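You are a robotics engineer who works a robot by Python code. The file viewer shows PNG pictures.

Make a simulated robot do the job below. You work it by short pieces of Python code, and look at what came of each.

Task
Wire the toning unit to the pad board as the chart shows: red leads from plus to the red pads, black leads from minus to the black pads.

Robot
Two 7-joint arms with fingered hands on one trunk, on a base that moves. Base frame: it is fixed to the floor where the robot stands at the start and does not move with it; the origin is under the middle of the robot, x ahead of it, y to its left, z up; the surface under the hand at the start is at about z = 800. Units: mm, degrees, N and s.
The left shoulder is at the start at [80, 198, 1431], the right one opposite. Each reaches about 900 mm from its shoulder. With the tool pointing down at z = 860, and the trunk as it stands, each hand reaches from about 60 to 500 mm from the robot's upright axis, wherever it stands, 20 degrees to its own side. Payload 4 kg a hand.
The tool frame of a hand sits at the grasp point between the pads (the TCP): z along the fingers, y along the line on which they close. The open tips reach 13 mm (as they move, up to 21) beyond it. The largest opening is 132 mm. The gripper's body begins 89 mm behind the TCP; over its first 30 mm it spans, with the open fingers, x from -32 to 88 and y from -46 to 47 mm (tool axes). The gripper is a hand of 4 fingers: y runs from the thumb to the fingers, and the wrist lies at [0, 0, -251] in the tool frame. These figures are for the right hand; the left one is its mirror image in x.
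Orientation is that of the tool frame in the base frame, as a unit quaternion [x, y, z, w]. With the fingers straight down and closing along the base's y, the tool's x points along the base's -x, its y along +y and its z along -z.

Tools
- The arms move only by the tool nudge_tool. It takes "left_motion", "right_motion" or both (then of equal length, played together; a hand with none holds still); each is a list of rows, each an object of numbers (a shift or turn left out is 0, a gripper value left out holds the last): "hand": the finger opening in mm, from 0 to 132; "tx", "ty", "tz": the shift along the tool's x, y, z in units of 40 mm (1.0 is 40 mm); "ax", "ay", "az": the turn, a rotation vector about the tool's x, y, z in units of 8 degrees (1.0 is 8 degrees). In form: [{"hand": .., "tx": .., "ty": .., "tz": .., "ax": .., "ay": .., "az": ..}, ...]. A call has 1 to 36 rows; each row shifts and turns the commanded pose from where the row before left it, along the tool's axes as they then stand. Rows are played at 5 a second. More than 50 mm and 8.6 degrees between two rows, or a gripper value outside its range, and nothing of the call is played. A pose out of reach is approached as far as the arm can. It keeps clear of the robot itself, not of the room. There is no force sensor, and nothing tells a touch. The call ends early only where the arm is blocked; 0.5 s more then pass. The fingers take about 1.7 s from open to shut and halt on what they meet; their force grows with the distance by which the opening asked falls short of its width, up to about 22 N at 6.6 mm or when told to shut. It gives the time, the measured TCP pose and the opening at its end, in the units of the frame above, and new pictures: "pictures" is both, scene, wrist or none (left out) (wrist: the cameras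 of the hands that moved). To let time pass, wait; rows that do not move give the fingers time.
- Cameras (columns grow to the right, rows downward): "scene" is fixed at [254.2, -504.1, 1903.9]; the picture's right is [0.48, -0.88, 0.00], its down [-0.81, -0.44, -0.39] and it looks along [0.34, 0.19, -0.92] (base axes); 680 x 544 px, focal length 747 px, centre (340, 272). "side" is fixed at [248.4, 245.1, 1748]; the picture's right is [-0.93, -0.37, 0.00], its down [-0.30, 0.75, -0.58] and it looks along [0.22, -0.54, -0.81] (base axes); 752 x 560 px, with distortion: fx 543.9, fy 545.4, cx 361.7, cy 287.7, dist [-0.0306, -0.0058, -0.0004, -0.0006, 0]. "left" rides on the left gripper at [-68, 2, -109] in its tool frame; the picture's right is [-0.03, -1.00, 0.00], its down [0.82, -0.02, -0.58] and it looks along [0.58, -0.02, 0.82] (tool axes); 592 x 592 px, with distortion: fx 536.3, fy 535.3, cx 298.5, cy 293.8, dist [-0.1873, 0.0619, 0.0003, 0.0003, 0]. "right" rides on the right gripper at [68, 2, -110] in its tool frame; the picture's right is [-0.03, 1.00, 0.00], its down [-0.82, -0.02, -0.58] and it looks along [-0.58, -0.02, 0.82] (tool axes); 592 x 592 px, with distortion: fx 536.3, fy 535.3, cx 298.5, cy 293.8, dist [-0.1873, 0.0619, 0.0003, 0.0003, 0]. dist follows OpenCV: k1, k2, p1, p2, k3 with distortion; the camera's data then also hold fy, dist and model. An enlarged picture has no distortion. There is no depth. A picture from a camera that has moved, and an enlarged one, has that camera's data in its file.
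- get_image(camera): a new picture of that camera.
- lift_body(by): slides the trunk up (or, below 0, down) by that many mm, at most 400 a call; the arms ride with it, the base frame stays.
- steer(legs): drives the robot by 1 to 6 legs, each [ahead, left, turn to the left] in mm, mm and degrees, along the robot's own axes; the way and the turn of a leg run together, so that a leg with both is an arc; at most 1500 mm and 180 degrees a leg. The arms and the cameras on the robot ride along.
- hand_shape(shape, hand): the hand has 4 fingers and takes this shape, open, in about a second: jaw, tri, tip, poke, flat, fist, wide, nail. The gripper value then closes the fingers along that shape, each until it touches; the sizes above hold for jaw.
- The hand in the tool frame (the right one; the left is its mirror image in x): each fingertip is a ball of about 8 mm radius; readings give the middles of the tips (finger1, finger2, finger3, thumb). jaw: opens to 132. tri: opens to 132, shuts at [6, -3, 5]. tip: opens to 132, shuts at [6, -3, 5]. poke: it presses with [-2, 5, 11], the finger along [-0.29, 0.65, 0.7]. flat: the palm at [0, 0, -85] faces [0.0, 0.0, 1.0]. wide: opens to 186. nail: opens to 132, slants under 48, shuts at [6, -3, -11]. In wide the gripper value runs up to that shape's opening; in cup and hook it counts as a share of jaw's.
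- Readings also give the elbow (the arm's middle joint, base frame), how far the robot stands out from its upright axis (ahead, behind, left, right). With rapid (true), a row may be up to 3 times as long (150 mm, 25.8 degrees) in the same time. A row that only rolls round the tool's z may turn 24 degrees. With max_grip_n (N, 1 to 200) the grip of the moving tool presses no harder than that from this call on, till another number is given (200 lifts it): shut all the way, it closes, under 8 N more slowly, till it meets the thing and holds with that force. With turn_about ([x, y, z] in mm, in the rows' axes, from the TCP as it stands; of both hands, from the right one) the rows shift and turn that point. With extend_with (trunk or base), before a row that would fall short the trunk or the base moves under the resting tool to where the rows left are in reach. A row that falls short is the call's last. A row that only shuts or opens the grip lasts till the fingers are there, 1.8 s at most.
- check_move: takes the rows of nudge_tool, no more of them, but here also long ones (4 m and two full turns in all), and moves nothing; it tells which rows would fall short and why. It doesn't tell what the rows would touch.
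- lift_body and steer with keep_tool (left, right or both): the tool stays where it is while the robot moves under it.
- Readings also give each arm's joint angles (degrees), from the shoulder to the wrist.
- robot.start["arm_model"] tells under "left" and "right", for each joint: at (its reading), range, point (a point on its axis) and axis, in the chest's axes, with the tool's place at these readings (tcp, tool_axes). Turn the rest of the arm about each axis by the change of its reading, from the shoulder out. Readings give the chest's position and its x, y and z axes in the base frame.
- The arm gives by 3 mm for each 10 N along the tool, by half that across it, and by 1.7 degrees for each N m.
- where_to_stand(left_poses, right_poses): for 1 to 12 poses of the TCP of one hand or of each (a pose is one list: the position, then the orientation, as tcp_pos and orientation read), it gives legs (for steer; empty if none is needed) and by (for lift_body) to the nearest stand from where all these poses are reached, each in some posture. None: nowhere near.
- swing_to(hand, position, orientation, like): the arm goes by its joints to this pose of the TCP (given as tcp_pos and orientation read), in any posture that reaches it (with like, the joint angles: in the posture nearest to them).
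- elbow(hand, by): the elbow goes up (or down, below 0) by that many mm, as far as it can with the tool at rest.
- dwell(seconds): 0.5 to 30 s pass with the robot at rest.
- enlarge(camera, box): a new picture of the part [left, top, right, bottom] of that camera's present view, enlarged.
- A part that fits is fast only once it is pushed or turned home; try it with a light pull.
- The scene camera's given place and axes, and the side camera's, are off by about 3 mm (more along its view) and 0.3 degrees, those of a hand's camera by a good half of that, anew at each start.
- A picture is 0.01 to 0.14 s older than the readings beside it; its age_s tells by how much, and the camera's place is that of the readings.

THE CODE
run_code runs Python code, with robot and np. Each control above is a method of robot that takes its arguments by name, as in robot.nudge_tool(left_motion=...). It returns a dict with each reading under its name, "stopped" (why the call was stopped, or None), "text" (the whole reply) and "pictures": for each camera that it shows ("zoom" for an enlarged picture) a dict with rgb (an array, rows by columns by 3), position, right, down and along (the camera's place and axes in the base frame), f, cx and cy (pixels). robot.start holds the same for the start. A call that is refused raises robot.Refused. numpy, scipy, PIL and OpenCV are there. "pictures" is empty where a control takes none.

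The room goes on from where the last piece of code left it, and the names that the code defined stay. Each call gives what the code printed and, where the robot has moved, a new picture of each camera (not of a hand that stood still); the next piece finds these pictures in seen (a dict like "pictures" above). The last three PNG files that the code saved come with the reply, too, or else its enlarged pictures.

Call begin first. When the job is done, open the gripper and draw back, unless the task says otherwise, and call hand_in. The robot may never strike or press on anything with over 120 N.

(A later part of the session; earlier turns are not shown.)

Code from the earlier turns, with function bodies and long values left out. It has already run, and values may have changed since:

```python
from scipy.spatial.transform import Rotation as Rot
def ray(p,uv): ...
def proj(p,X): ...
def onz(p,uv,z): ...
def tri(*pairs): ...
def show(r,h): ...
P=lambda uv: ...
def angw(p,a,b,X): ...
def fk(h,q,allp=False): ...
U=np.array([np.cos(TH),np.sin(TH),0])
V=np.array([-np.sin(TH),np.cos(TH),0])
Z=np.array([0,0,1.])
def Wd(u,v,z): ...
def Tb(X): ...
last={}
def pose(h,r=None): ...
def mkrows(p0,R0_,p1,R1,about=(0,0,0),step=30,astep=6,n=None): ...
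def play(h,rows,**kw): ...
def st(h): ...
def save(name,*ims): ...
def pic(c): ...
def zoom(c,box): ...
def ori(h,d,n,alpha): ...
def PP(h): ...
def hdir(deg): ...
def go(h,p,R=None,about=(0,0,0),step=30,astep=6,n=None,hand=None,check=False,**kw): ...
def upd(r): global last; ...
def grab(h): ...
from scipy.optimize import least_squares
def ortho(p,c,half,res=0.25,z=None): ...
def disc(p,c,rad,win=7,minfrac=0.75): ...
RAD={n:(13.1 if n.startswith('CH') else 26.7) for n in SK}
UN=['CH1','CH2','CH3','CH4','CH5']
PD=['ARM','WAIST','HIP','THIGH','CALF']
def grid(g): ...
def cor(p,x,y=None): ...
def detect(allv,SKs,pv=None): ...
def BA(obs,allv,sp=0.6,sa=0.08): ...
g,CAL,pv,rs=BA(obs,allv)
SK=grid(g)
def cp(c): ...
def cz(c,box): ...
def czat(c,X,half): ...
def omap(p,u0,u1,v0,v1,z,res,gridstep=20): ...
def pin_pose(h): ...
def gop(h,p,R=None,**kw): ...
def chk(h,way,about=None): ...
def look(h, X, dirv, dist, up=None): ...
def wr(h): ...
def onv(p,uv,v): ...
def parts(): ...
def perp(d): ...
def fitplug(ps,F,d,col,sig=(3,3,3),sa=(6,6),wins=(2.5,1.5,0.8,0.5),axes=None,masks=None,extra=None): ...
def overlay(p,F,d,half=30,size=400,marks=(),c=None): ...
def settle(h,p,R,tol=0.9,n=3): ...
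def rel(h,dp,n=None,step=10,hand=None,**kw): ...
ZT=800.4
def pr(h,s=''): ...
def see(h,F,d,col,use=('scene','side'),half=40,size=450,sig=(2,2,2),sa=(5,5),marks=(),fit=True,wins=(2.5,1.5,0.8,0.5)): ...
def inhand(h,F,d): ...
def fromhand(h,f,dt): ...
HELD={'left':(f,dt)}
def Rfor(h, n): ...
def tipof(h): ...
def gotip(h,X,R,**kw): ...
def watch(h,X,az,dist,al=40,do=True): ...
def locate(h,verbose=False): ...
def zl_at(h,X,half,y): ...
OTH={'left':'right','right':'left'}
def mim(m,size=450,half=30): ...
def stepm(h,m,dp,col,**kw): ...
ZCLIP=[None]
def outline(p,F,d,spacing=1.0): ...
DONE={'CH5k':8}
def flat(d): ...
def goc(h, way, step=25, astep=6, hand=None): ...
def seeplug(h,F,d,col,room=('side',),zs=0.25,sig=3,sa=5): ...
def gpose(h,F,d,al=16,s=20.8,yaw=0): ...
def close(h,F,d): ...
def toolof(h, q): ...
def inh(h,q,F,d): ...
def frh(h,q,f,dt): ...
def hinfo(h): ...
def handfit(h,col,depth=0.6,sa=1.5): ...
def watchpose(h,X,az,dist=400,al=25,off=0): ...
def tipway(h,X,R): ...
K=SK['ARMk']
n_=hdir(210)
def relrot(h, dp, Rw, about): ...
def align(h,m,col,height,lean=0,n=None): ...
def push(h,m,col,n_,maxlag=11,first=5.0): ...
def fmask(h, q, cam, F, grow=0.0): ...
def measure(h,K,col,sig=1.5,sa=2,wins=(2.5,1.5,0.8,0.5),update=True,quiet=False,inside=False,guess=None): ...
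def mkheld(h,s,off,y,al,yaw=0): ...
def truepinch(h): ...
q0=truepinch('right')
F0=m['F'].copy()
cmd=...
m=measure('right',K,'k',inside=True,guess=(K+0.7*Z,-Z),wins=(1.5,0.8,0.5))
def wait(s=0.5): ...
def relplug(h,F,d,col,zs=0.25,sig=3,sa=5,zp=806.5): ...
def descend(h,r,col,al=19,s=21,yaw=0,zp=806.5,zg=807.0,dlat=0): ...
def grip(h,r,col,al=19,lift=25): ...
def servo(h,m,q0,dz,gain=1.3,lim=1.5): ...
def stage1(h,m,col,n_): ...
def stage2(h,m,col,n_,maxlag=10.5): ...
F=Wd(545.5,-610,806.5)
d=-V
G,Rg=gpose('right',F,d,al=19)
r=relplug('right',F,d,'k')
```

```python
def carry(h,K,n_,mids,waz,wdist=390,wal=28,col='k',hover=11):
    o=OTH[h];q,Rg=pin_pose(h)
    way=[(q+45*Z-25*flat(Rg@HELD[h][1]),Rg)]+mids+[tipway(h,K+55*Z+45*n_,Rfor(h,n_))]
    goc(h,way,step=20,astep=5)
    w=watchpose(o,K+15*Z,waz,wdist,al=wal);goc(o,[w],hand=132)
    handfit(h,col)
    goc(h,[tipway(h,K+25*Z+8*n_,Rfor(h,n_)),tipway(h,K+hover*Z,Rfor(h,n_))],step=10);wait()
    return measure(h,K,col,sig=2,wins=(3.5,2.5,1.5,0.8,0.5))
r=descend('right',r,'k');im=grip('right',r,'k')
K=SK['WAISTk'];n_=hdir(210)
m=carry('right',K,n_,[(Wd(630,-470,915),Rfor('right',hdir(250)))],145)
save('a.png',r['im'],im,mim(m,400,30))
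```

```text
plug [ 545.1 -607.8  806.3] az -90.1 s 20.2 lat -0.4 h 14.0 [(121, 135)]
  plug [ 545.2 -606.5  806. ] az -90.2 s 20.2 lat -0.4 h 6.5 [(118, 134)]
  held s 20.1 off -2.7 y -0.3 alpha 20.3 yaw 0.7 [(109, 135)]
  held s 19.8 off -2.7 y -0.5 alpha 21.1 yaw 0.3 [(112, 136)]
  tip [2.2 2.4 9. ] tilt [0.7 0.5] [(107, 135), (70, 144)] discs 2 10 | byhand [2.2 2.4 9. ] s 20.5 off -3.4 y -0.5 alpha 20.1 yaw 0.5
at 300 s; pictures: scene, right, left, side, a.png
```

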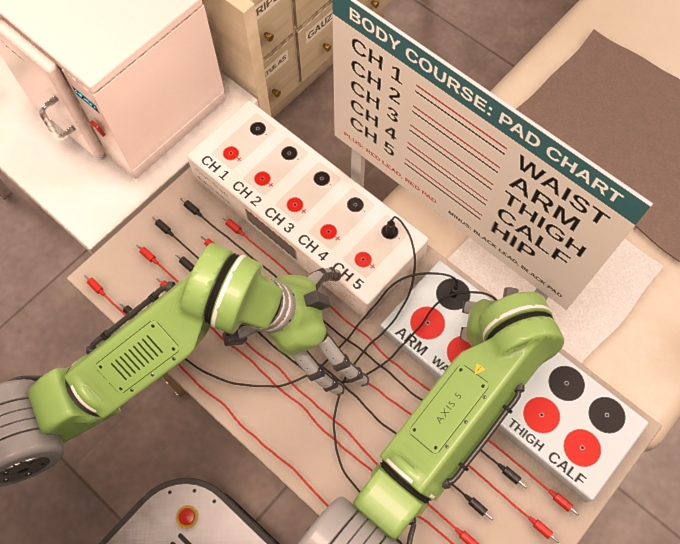

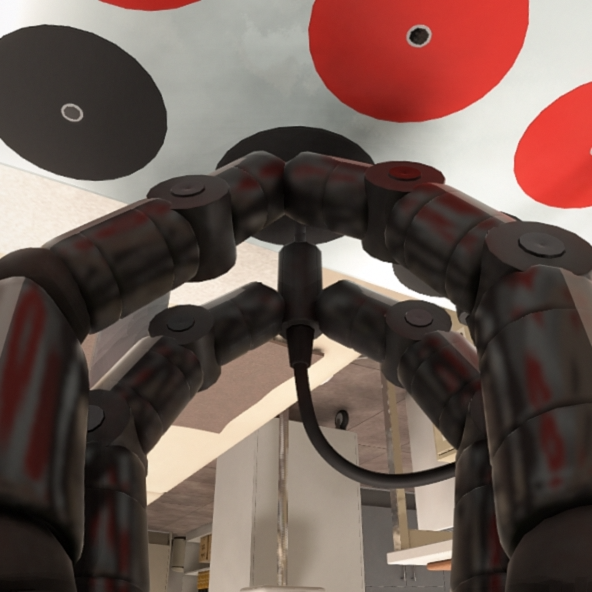

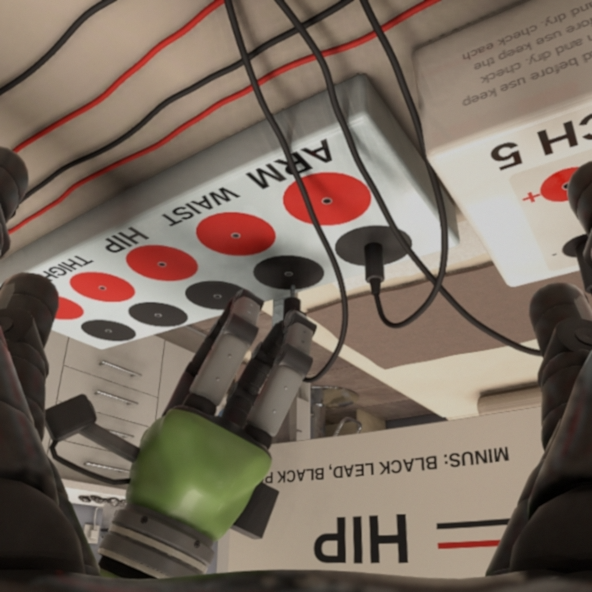

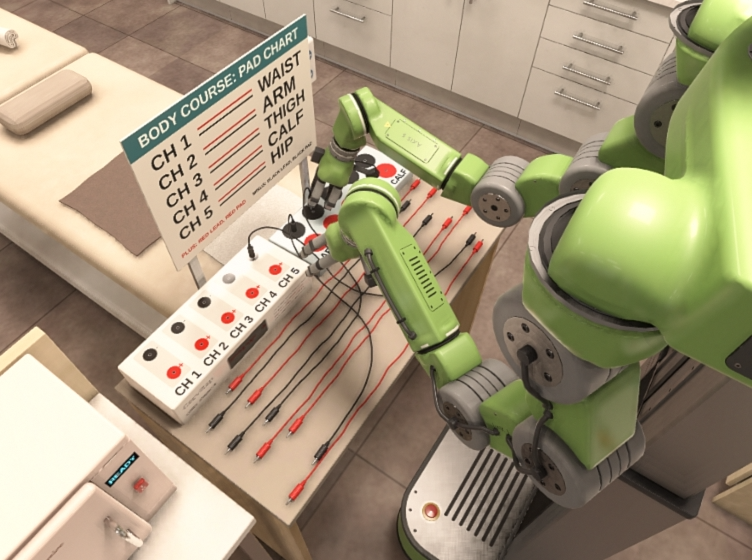

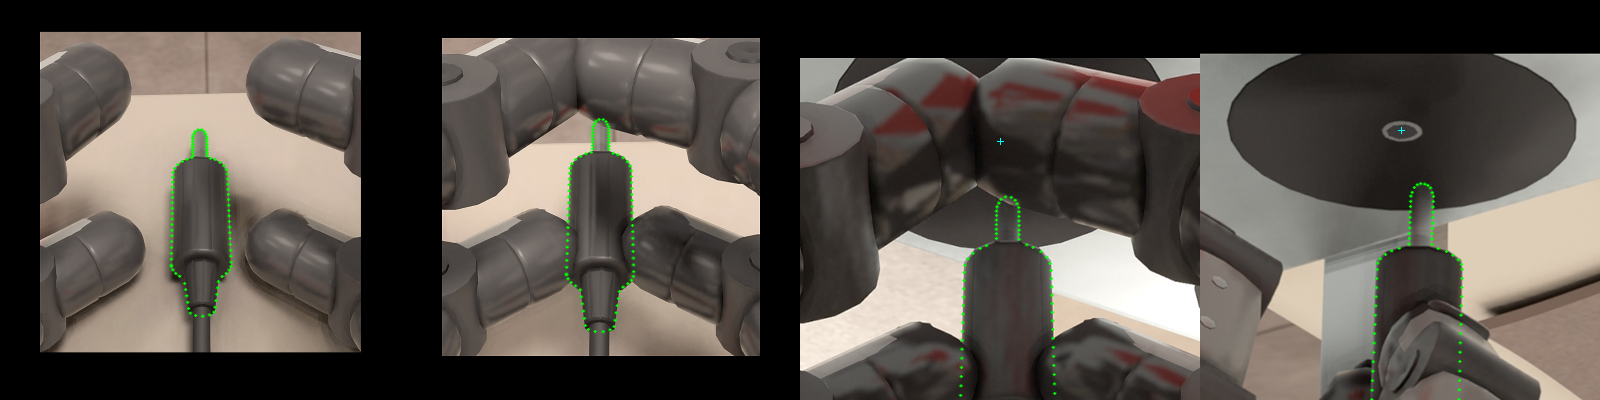

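```python
def plugin(h,m,col,n_):
    for i in range(4):
        m=align(h,m,col,2.5)
        if np.linalg.norm(m['e'][:2])<0.45 and m['e'][2]<3.6:break
    else: raise RuntimeError('not centred')
    ims=[mim(m,350,25)];globals()['IMS']=ims;globals()['M']=m
    m=stage1(h,m,col,n_);ims.append(mim(m,350,25));globals()['M']=m
    m=stage2(h,m,col,n_);ims.append(mim(m,350,30));globals()['M']=m
    save('a.png',ims[0],ims[2])
    return m
m=plugin('right',m,'k',n_)
```

```text
tip [0.2 0.1 1.8] tilt [-0.1 -0. ] [(97, 135), (56, 145)] discs 2 9 | byhand [0.2 0.1 1.8] s 20.4 off -3.5 y -0.5 alpha 20.3 yaw 0.5
  s1 depth -2.2 lag 0.8 [0.4 0.4]
  s1 depth -3.4 lag 2.6 [-0.8 -1. ]
  s1 depth -6.9 lag 2.1 [-0.4  0.2]
  s1 depth -8.9 lag 2.6 [0.5 0.3]
  tip [-0.1 -0.  -7.7] tilt [-0.7 -0.3] [(67, 104), (30, 109)] discs 1 9 | byhand [ 0.6  0.3 -8.9] s 20.4 off -3.5 y -0.5 alpha 20.3 yaw 0.5
  s2 pinch 37.1 lag 3.7 [-0.1  0.7]
  s2 pinch 36.8 lag 5.9 [ 0.3 -0. ]
  s2 pinch 36.2 lag 7.3 [3.6 1.1]
  s2 pinch 36.2 lag 9.3 [3.2 1.5]
  s2 pinch 36.1 lag 10.9 [3.  1.5]
  s2 pinch 36.1 lag 11.1 [2.9 1.5]
  s2 pinch 36.2 lag 11.1 [2.7 1.5]
  s2 pinch 36.2 lag 11.2 [2.4 1.4]
  s2 pinch 36.7 lag 11.6 [-5.  -4.7]
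  slipped sideways
  tip [ -0.3   0.2 -13.8] tilt [-1.8  1.7] [(41, 102), (18, 102)] discs 0 1 | byhand [-17.3 -10.5   7. ] s 20.4 off -3.5 y -0.5 alpha 20.3 yaw 0.5
at 329 s; pictures: scene, right, side, a.png
```

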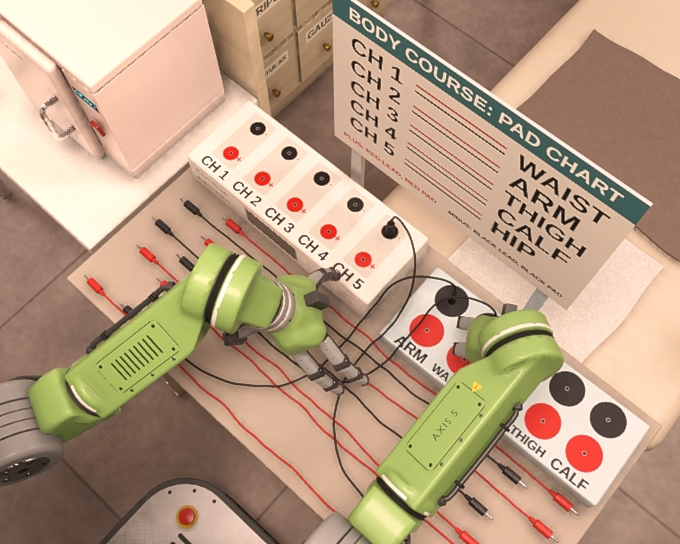

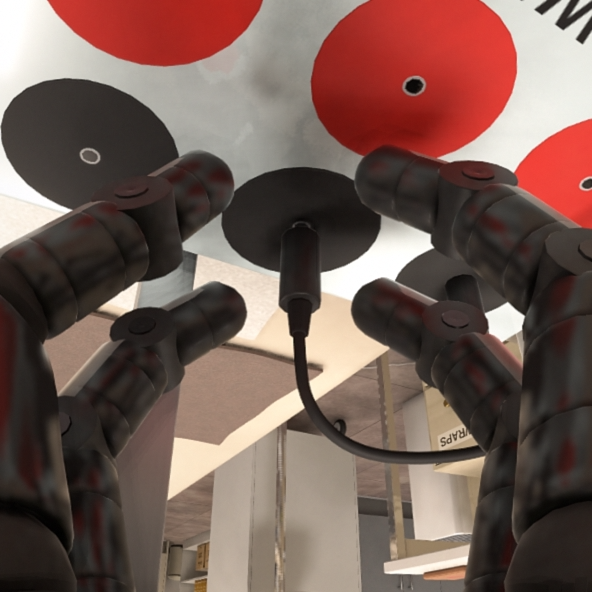

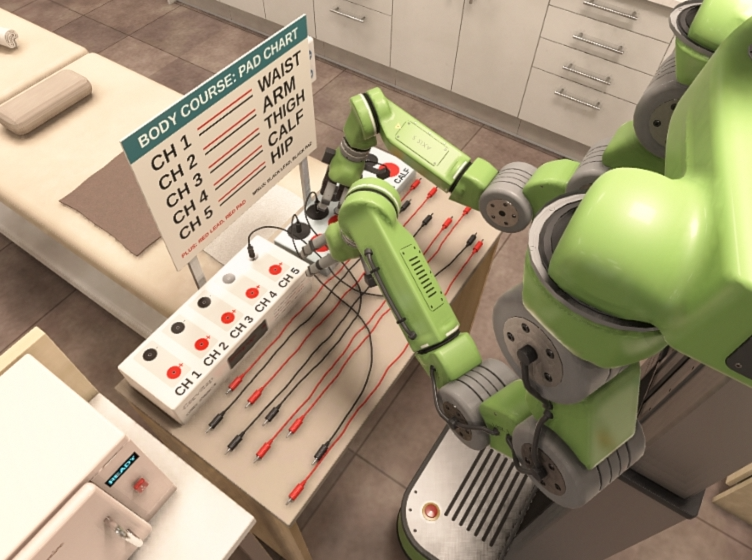

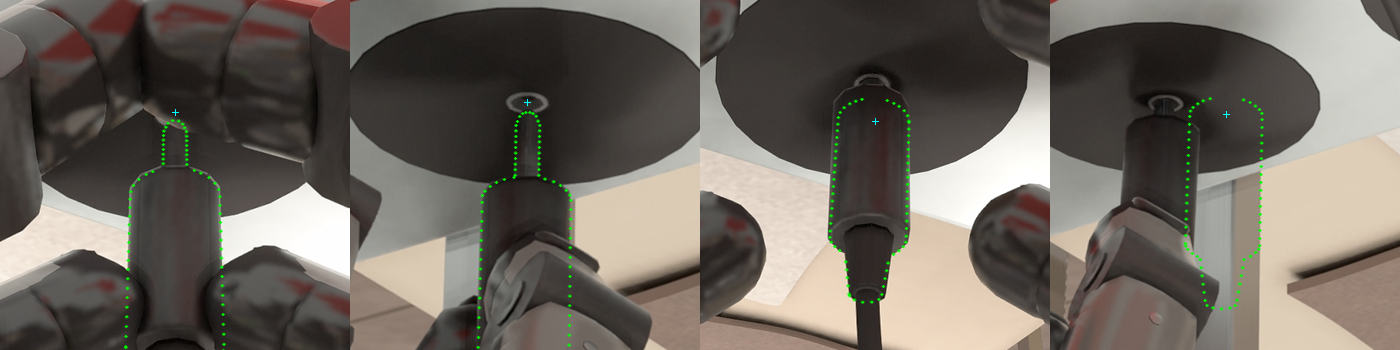

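```python
def relocate(which,verbose=True,win=9):
    global g,SK
    o=0 if which=='unit' else 6;names=UN if which=='unit' else PD
    c=SK[names[2]+'r']+31*U
    ps=[]
    for cam in ('scene','side'):
        for dv in (-75,75): ps.append(czat(cam,c+dv*V,85 if cam=='scene' else 65))
    g0=g.copy()
    for it in range(3):
        ob=[]
        for p in ps:
            for n in SK:
                if n[:-1] in names:
                    d=disc(p,SK[n],RAD[n],win=win if it==0 else 3,minfrac=0.6)
                    if d and abs(d[2]-RAD[n])<0.7: ob.append((n,d[1]))
        if len(ob)<3: print('few discs',len(ob));return None
        def res(x):
            gg=g.copy();gg[[o,o+1,o+3]]=x;S_=grid(gg);return np.r_[np.concatenate([(S_[n]-X)[:2] for n,X in ob])/0.15,(x[2]-g0[o+3])/2]
        f=least_squares(res,g[[o,o+1,o+3]],loss='cauchy');g[[o,o+1,o+3]]=f.x;SK=grid(g)
    if verbose: print(' ',which,'moved',(g-g0)[[o,o+1,o+3]].round(2).tolist(),'n',len(ob),'rms %.2f'%np.median(abs(f.fun)*0.15))
    return (g-g0)[[o,o+1,o+3]]
G0=g.copy()
relocate('unit');relocate('board',win=12);relocate('board');print(g)
K=SK['WAISTk']
m=measure('right',K,'k',inside=True,guess=(K+5*Z,-Z),sig=3);save('a.png',mim(m,600,30))
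```

```text
unit moved [-0.02, 0.0, -0.0] n 32 rms 0.02
  board moved [-7.48, -6.44, 1.13] n 13 rms 0.02
  board moved [0.02, -0.0, -0.0] n 13 rms 0.02
[ 714.4  -20.6  875.5   -0.1   70.    62.1  706.2 -437.6  834.5    1.    70.1   62.1]
  tip [ 0.   0.1 -7.8] tilt [0.7 1.5] [(82, 102), (54, 109)] discs 3 9 | byhand [-9.2 -5.5  7.1] s 20.4 off -3.5 y -0.5 alpha 20.3 yaw 0.5
at 329 s; pictures: a.png
```

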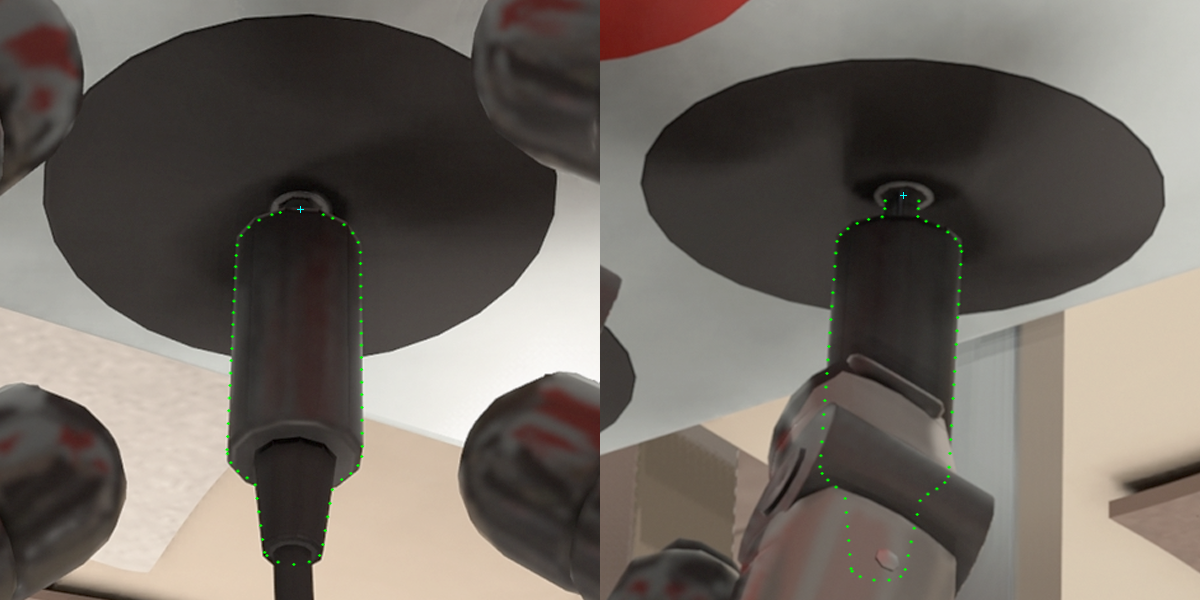

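```python
def regrip(h,m,col,n_,al=10,s=21.5):
    K=m['K'];gap=m['F'][2]-K[2];T=K+(gap+s)*Z;R3=ori(h,-Z,n_,al)
    relrot(h,T-truepinch(h),R3@pose(h)[1].T,PP(h));wait()
    for i in range(2):
        e=T-truepinch(h)
        if np.linalg.norm(e)>0.6: rel(h,e,n=1);wait()
    play(h,[{'hand':15}]);play(h,[{'hand':0},{},{}])
    HELD[h]=mkheld(h,s,0,0,al)
    return measure(h,K,col,inside=True,guess=(m['F'],-Z),wins=(1.5,0.8,0.5))
play('right',[{'hand':22}])
m=regrip('right',m,'k',n_);q0=truepinch('right');print(Tb(q0-K),locate('right')[1]);cmd=0;ims=[mim(m,400,30)]
for dz in (3,2.5,2):
    rel('right',-dz*Z+0.1*dz*n_,n=1);cmd+=dz;wait();q=truepinch('right');Fg=m['F'].copy()
    m=measure('right',K,'k',inside=True,guess=(Fg-0.7*Z,-Z),quiet=True)
    print(cmd,'pinch',Tb(q-K),'lag',round(q[2]-q0[2]+cmd,1),'depth',round(m['e'][2],1),np.degrees(Tb(m['d'])[:2]),m['info'],m['nd'])
ims.append(mim(m,400,30));save('a.png',*ims)
```

```text
tip [ 0.1 -0.1 -7.6] tilt [ 1.5 -1.2] [(75, 98), (63, 108)] discs 2 9 | byhand [ 0.2 -0.8 -9.1] s 21.5 off -0.0 y 0.0 alpha 10.0 yaw 0.0
[ 0.2 -0.8 25.7] ['WAISTr', 'HIPk']
3 pinch [ 0.  -1.  25.7] lag 3.0 depth -7.6 [ 1.7 -1.1] [(74, 98), (63, 108)] (2, 8)
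5.5 pinch [ 0.1 -0.6 24.9] lag 4.7 depth -7.7 [ 1.7 -1.7] [(73, 98), (58, 106)] (2, 9)
7.5 pinch [-0.3 -0.8 24.8] lag 6.6 depth -7.9 [ 2.3 -1.5] [(68, 98), (55, 106)] (2, 9)
at 339 s; pictures: scene, right, side, a.png
```

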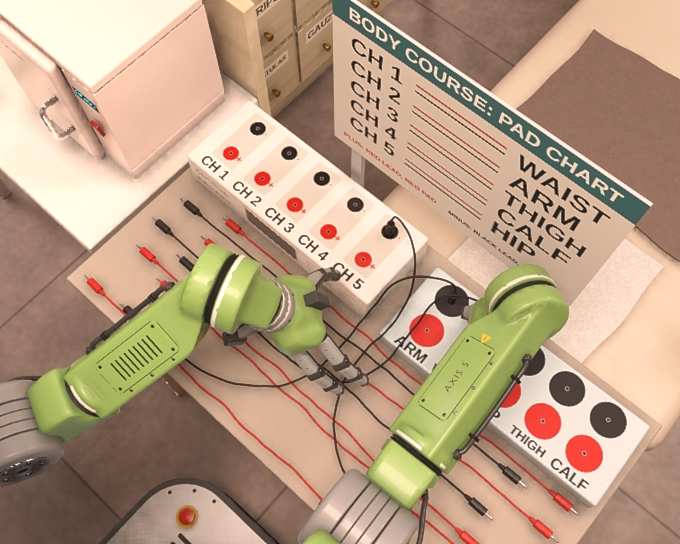

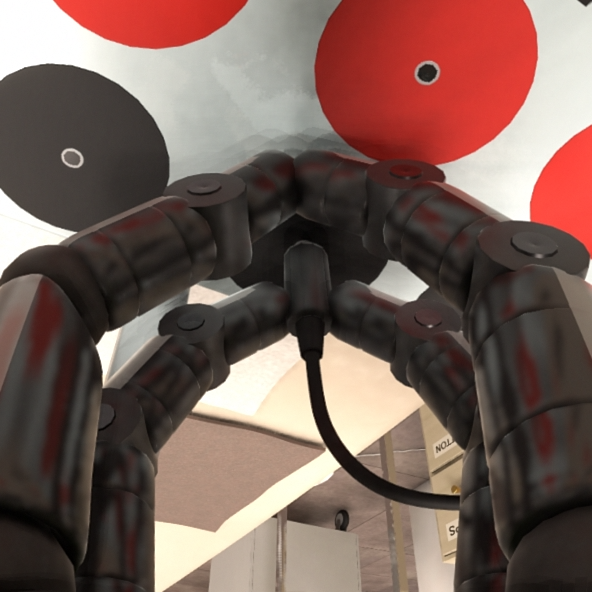

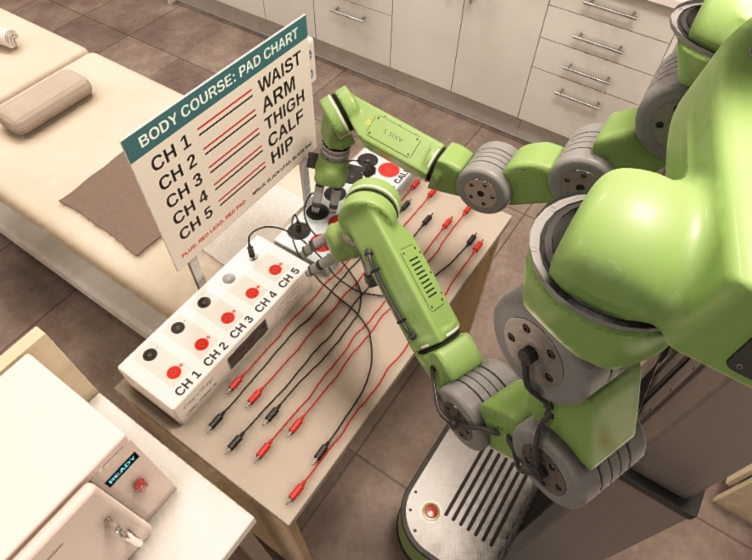

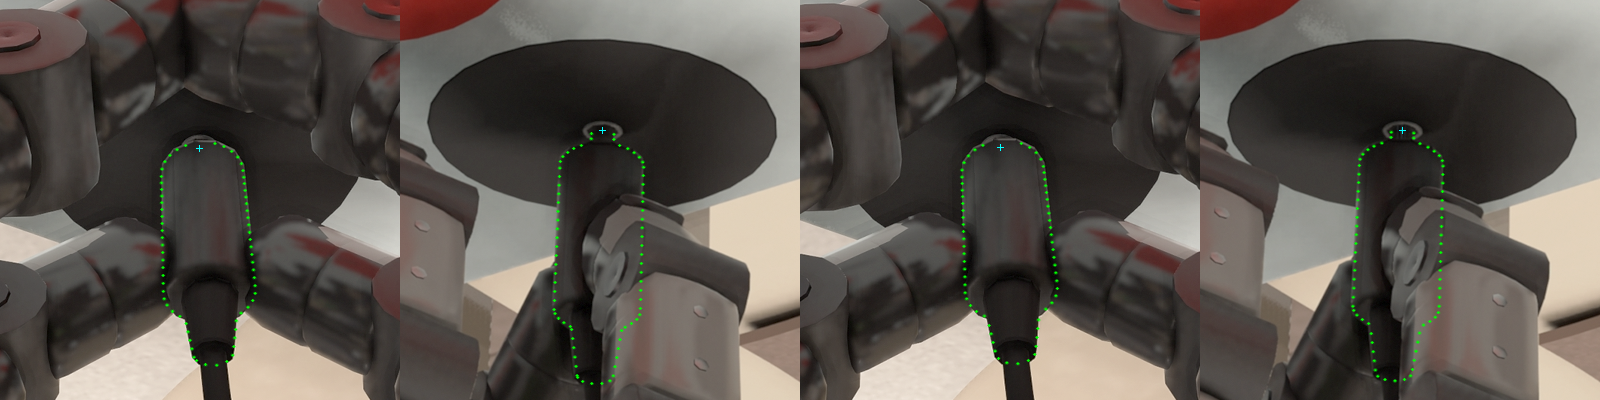

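```python
lat=0.75*n_
def rep(h,col):
    global m,q
    wait();q=truepinch(h);Fg=m['F'].copy()
    m=measure(h,K,col,inside=True,guess=(Fg-0.4*Z,-Z),quiet=True)
    print(round(cmd,1),'pinch',Tb(q-K),'lag',round(q[2]-q0[2]+cmd,1),'depth',round(m['e'][2],1),np.degrees(Tb(m['d'])[:2]),m['info'],m['nd'],'lat',Tb(lat)[:2],last[h+'_fingertips'][1:3])
for i in range(2):
    dl=m['d']*[1,1,0]*28;rel('right',dl,n=1);lat=lat+dl;rep('right','k')
save('a.png',mim(m,400,30))
```

```text
7.5 pinch [ 0.1 -1.2 24.5] lag 6.3 depth -8.1 [ 1.6 -0.6] [(76, 98), (57, 107)] (1, 9) lat [ 0.5 -1.1] [[-17.6, 14.1, 4.2], [-18.0, -7.1, 4.4]]
7.5 pinch [ 1.5 -1.  24. ] lag 5.8 depth -8.2 [-0.5 -0.6] [(70, 99), (62, 106)] (2, 8) lat [ 1.3 -1.4] [[-17.6, 14.1, 4.2], [-18.0, -7.1, 4.4]]
at 341 s; pictures: scene, side, a.png
```

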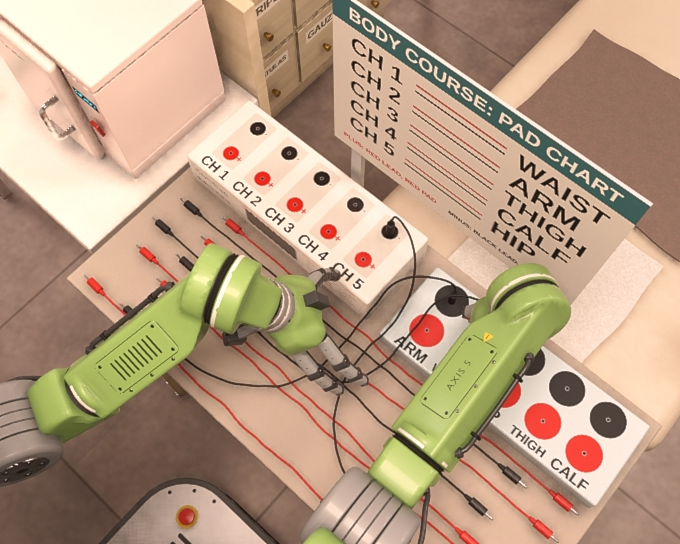

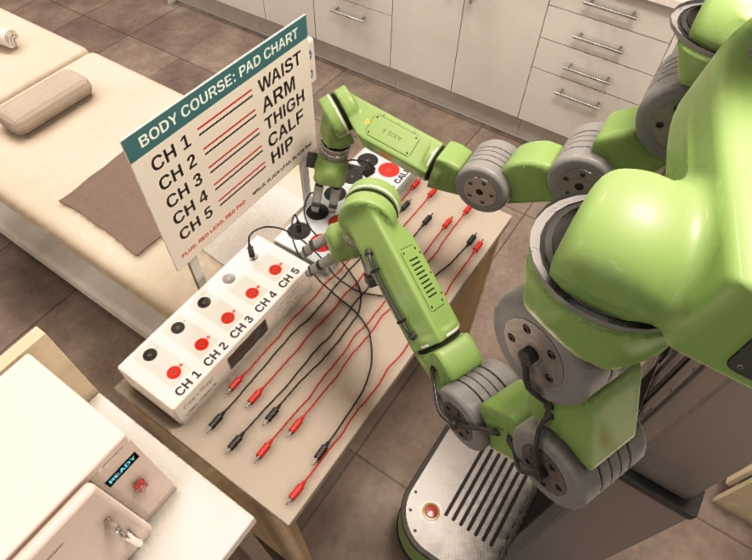

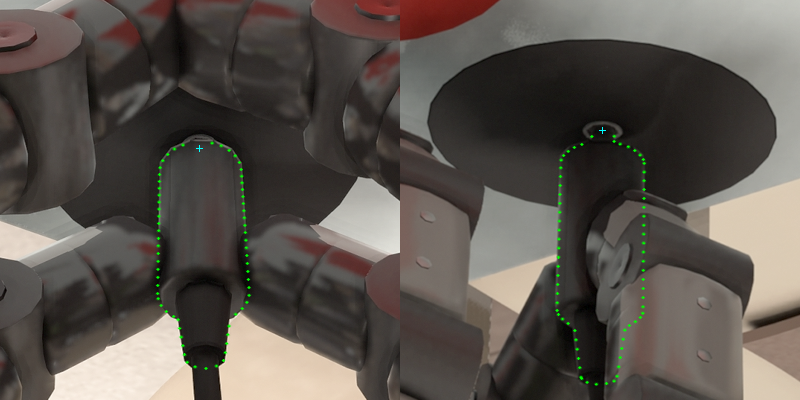

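```python
for i in range(7):
    tl=m['d']*[1,1,0];dl=tl*15*(np.linalg.norm(tl)>np.radians(1.2))
    if np.linalg.norm(lat+dl)>3: dl*=0
    rel('right',dl-1.6*Z,n=1);cmd+=1.6;lat=lat+dl;rep('right','k')
    if q[2]-q0[2]+cmd>10.5 or m['e'][2]<-13.2:break
save('a.png',mim(m,400,30))
```

```text
9.1 pinch [ 2.1 -1.4 23.3] lag 6.7 depth -8.5 [-1.5  0.5] [(75, 99), (66, 106)] (1, 9) lat [ 1.3 -1.4] [[-17.6, 14.1, 4.2], [-17.7, -7.8, 5.2]]
10.7 pinch [ 2.  -1.3 22.7] lag 7.7 depth -9.1 [-1.   0.2] [(84, 99), (60, 104)] (1, 9) lat [ 0.9 -1.3] [[-17.6, 14.1, 4.2], [-18.1, -8.2, 3.7]]
12.3 pinch [ 1.9 -1.2 19.8] lag 6.4 depth -12.2 [-1.6  0.1] [(73, 99), (60, 102)] (1, 9) lat [ 0.9 -1.3] [[-17.6, 14.1, 4.2], [-18.1, -8.2, 3.7]]
13.9 pinch [ 1.7 -1.3 19. ] lag 7.2 depth -13.1 [-1.8 -0. ] [(61, 99), (52, 102)] (1, 9) lat [ 0.5 -1.2] [[-17.6, 14.1, 4.2], [-18.1, -8.2, 3.7]]
15.5 pinch [ 1.3 -1.3 19.2] lag 9.0 depth -12.8 [-1.  -0.2] [(78, 101), (51, 101)] (1, 9) lat [ 0.  -1.3] [[-17.6, 14.1, 4.2], [-18.1, -8.2, 3.7]]
17.1 pinch [ 1.3 -1.2 18.9] lag 10.3 depth -12.8 [-0.9 -0.2] [(67, 101), (53, 101)] (1, 9) lat [ 0.  -1.3] [[-17.3, 12.4, 3.6], [-18.1, -8.2, 3.7]]
18.7 pinch [ 1.4 -1.2 18.7] lag 11.7 depth -12.8 [-1.  -0.3] [(77, 100), (52, 101)] (1, 8) lat [ 0.  -1.3] [[-17.3, 12.4, 3.6], [-18.1, -8.2, 3.7]]
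at 349 s; pictures: scene, right, side, a.png
```

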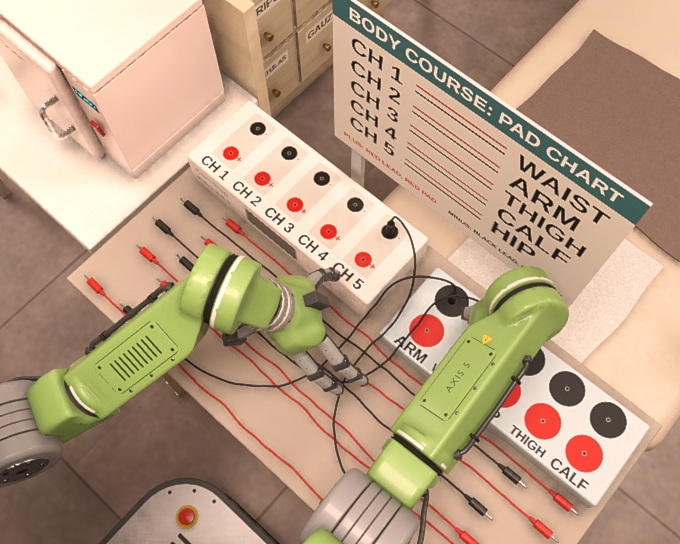

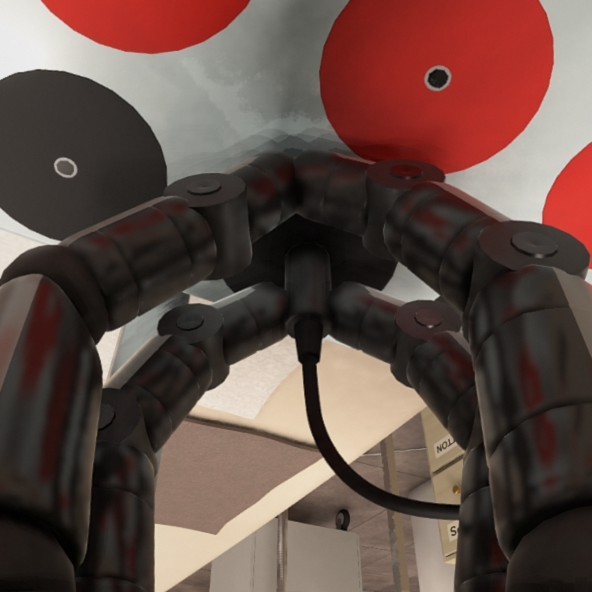

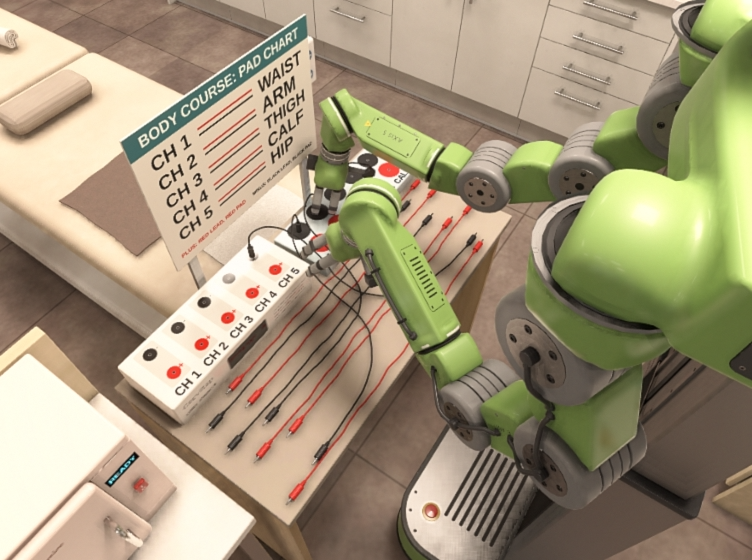

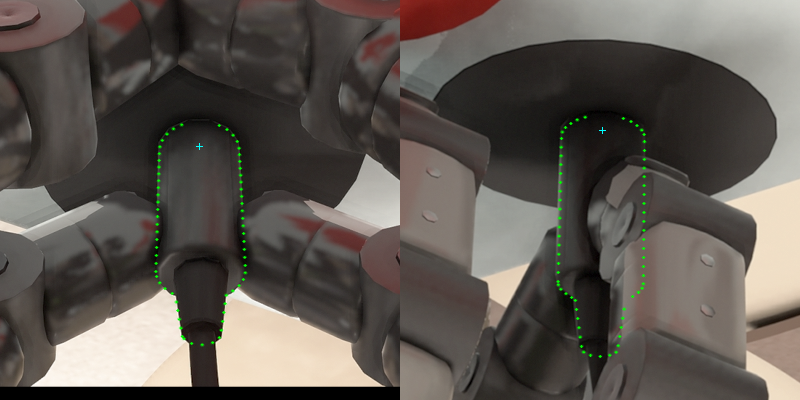

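```python
def release(h,K,col,n_,lag,lat):
    rel(h,max(lag-0.7,0)*Z-lat*0.5,n=2);play(h,[{'hand':28},{}])
    rel(h,22*n_+14*Z,step=8);wait()
    return measure(h,K,col,inside=True,guess=(K+0.3*Z,-Z),wins=(2.5,1.5,0.8,0.5))
m=release('right',K,'k',n_,11.7,lat);save('a.png',mim(m,450,30))
rel('right',40*n_+60*Z,step=20);DONE['WAISTk']=5
goc('left',[(Wd(600,-20,960),ori('left',-Z,hdir(150),25))])
relocate('board')
F=Wd(463,-522,806.5);d=-V;G,Rg=gpose('right',F,d,al=17)
goc('right',[(Wd(580,-470,940),ori('right',-Z,hdir(240),19)),(G+90*Z,Rg),(G+35*Z,Rg)],hand=21);wait();st('right');wr('right')
r=relplug('right',F,d,'k');save('b.png',r['im'])
```

```text
tip [  0.1  -0.1 -13.5] tilt [ 0.4 -0.1] [(71, 99), (65, 101)] discs 2 9 | byhand [-18.4 -12.   -1.5] s 21.5 off -0.0 y 0.0 alpha 10.0 yaw 0.0
  board moved [0.02, -0.0, -0.0] n 21 rms 0.02
right t 362.7 uvz [ 460.4 -501.   860.2] z [-0.002, -0.956, -0.295] x [-0.002, -0.295, 0.956] w 19.9 q [-29.8, -25.1, 55.6, 43.2, 57.5, 146.8, -32.8] elb [ 214.1 -402.4 1054.7]
right J3 [ 113.2 -458.6 1181.5] J4 [ 214.1 -400.8 1055. ] wrist [ 459.2 -259.9  934.8] ax5 [0.83, 0.48, -0.28] ax6 [0.47, -0.27, -0.84]
  plug [ 463.  -522.   806.5] az -90.0 s 19.3 lat 2.0 h 39.9 [(0, 0)]
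at 363 s; pictures: scene, right, left, side, a.png, b.png
```

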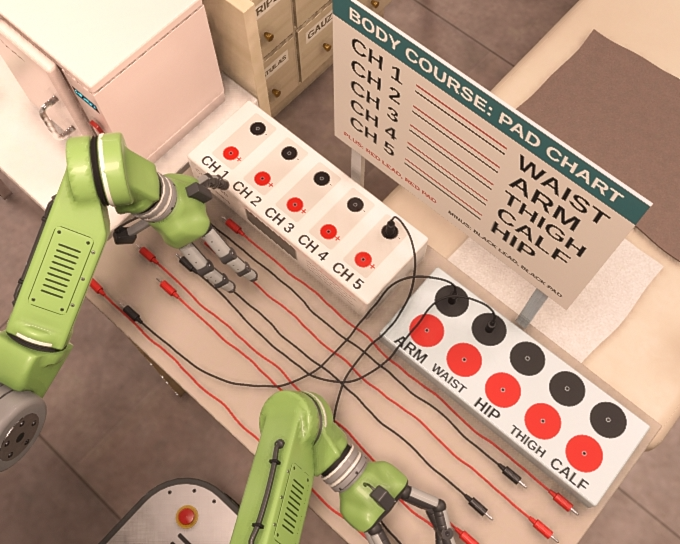

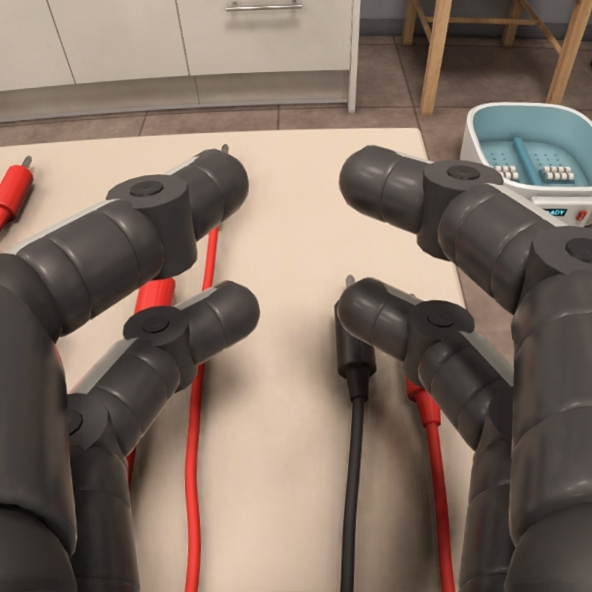

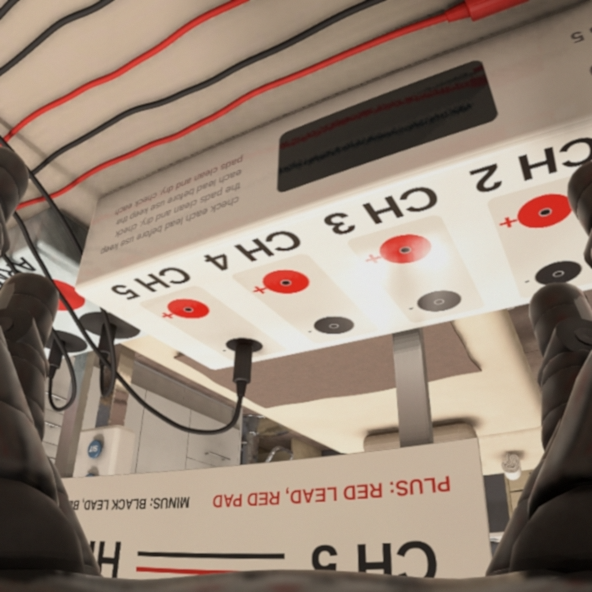

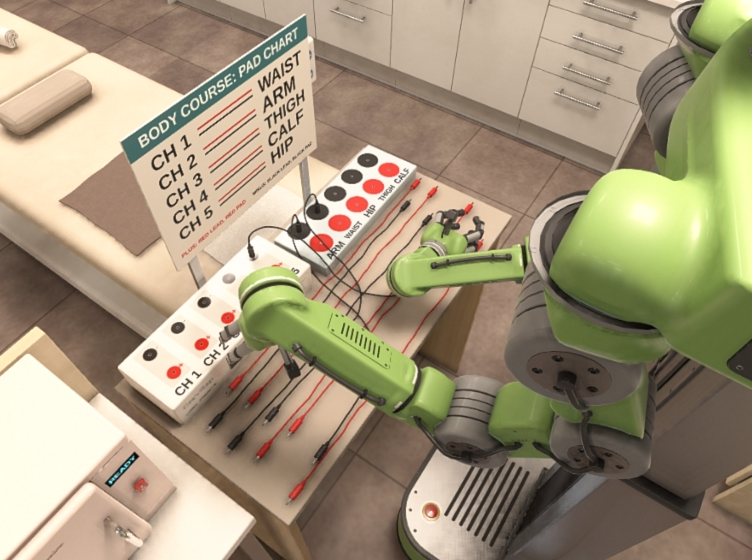

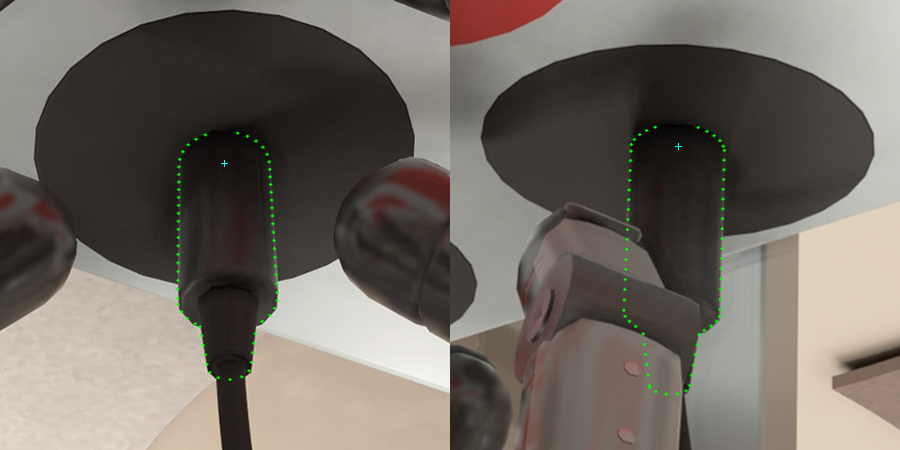

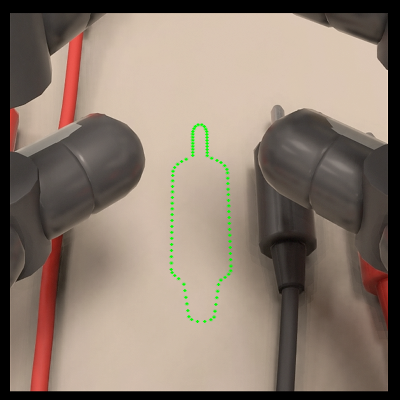

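```python
rel('right',-20*U+10*Z,step=10);wait()
r=relplug('right',Wd(443,-524,806.5),-V,'k')
r10=relplug('right',Wd(421,-521,806.5),-V,'r')
G=r['F']-34.5*r['d'];G[2]=807.5;Rs=ori('right',r['d'],Z,55)
goc('right',[(G+45*Z,Rs),(G+14*Z,Rs)],hand=10);wait()
r2=relplug('right',r['F'],r['d'],'k');save('a.png',r['im'],r10['im'],r2['im'])
```

```text
plug [ 443.4 -527.5  806.6] az -90.5 s 26.2 lat 2.6 h 52.9 [(133, 137)]
  plug [ 422.2 -518.1  806.5] az -90.1 s 16.8 lat -18.7 h 52.9 [(94, 140)]
  plug [ 443.5 -527.   806.6] az -90.5 s 35.0 lat -0.2 h 19.3 [(108, 149)]
at 367 s; pictures: scene, right, side, a.png
```

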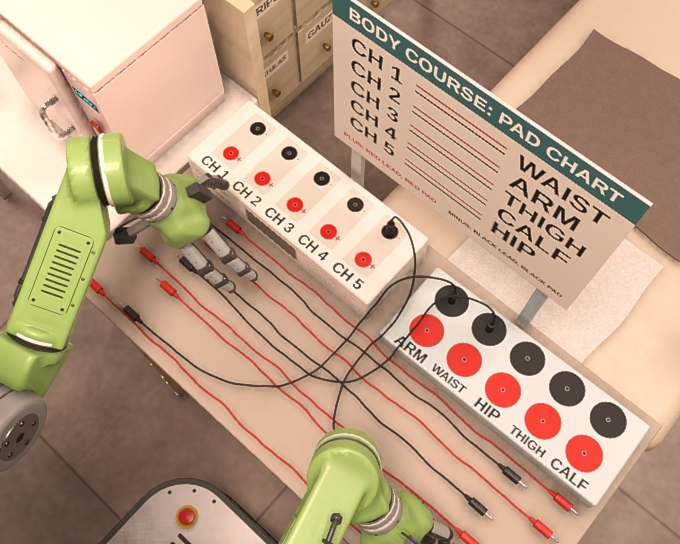

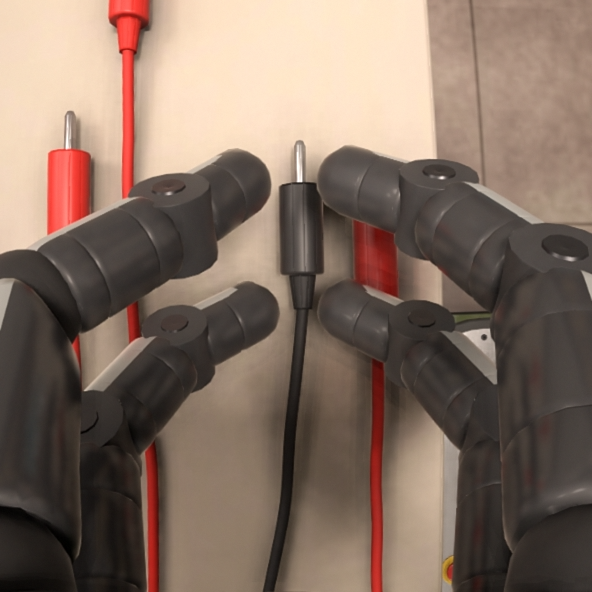

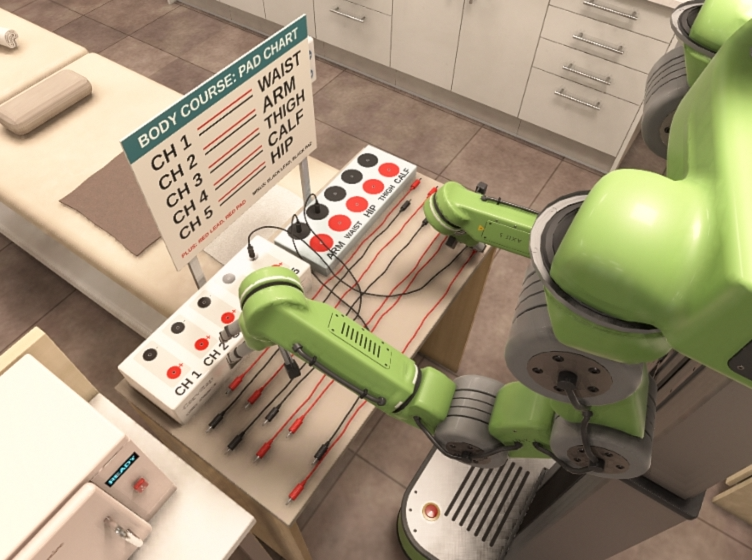

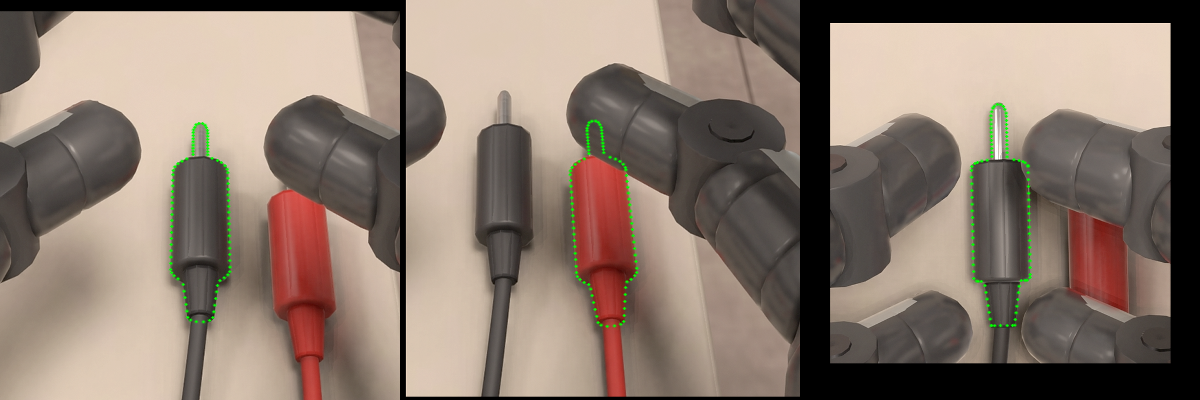

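```python
r=r2;q=r['q'];T=r['F']-44*r['d']+2*U;T[2]=808.6
rel('right',(T-q)*[1,1,0],step=5);rel('right',(T-q)*Z,step=3);wait();a=czat('right',r['F']-25*r['d'],130)
rel('right',3*U,n=1);rel('right',10*r['d']+1*U,step=3);play('right',[{'hand':2},{},{}]);b=czat('right',r['F']-25*r['d'],130)
rel('right',3*Z,n=1);rel('right',15*U,step=3);wait();rel('right',-3*Z,n=1);c=czat('right',r['F']-25*r['d']+20*U,130)
play('right',[{'hand':14},{}]);rel('right',30*Z,step=8);wait()
save('a.png',*[x['rgb'][::2,::2] for x in (a,b,c)])
r=relplug('right',r['F']+20*U,r['d'],'k',sig=5,sa=10);save('b.png',r['im'])
```

```text
plug [ 465.4 -530.5  806.5] az -81.5 s 34.9 lat -3.3 h 37.7 [(33, 151)]
at 380 s; pictures: scene, right, side, a.png, b.png
```

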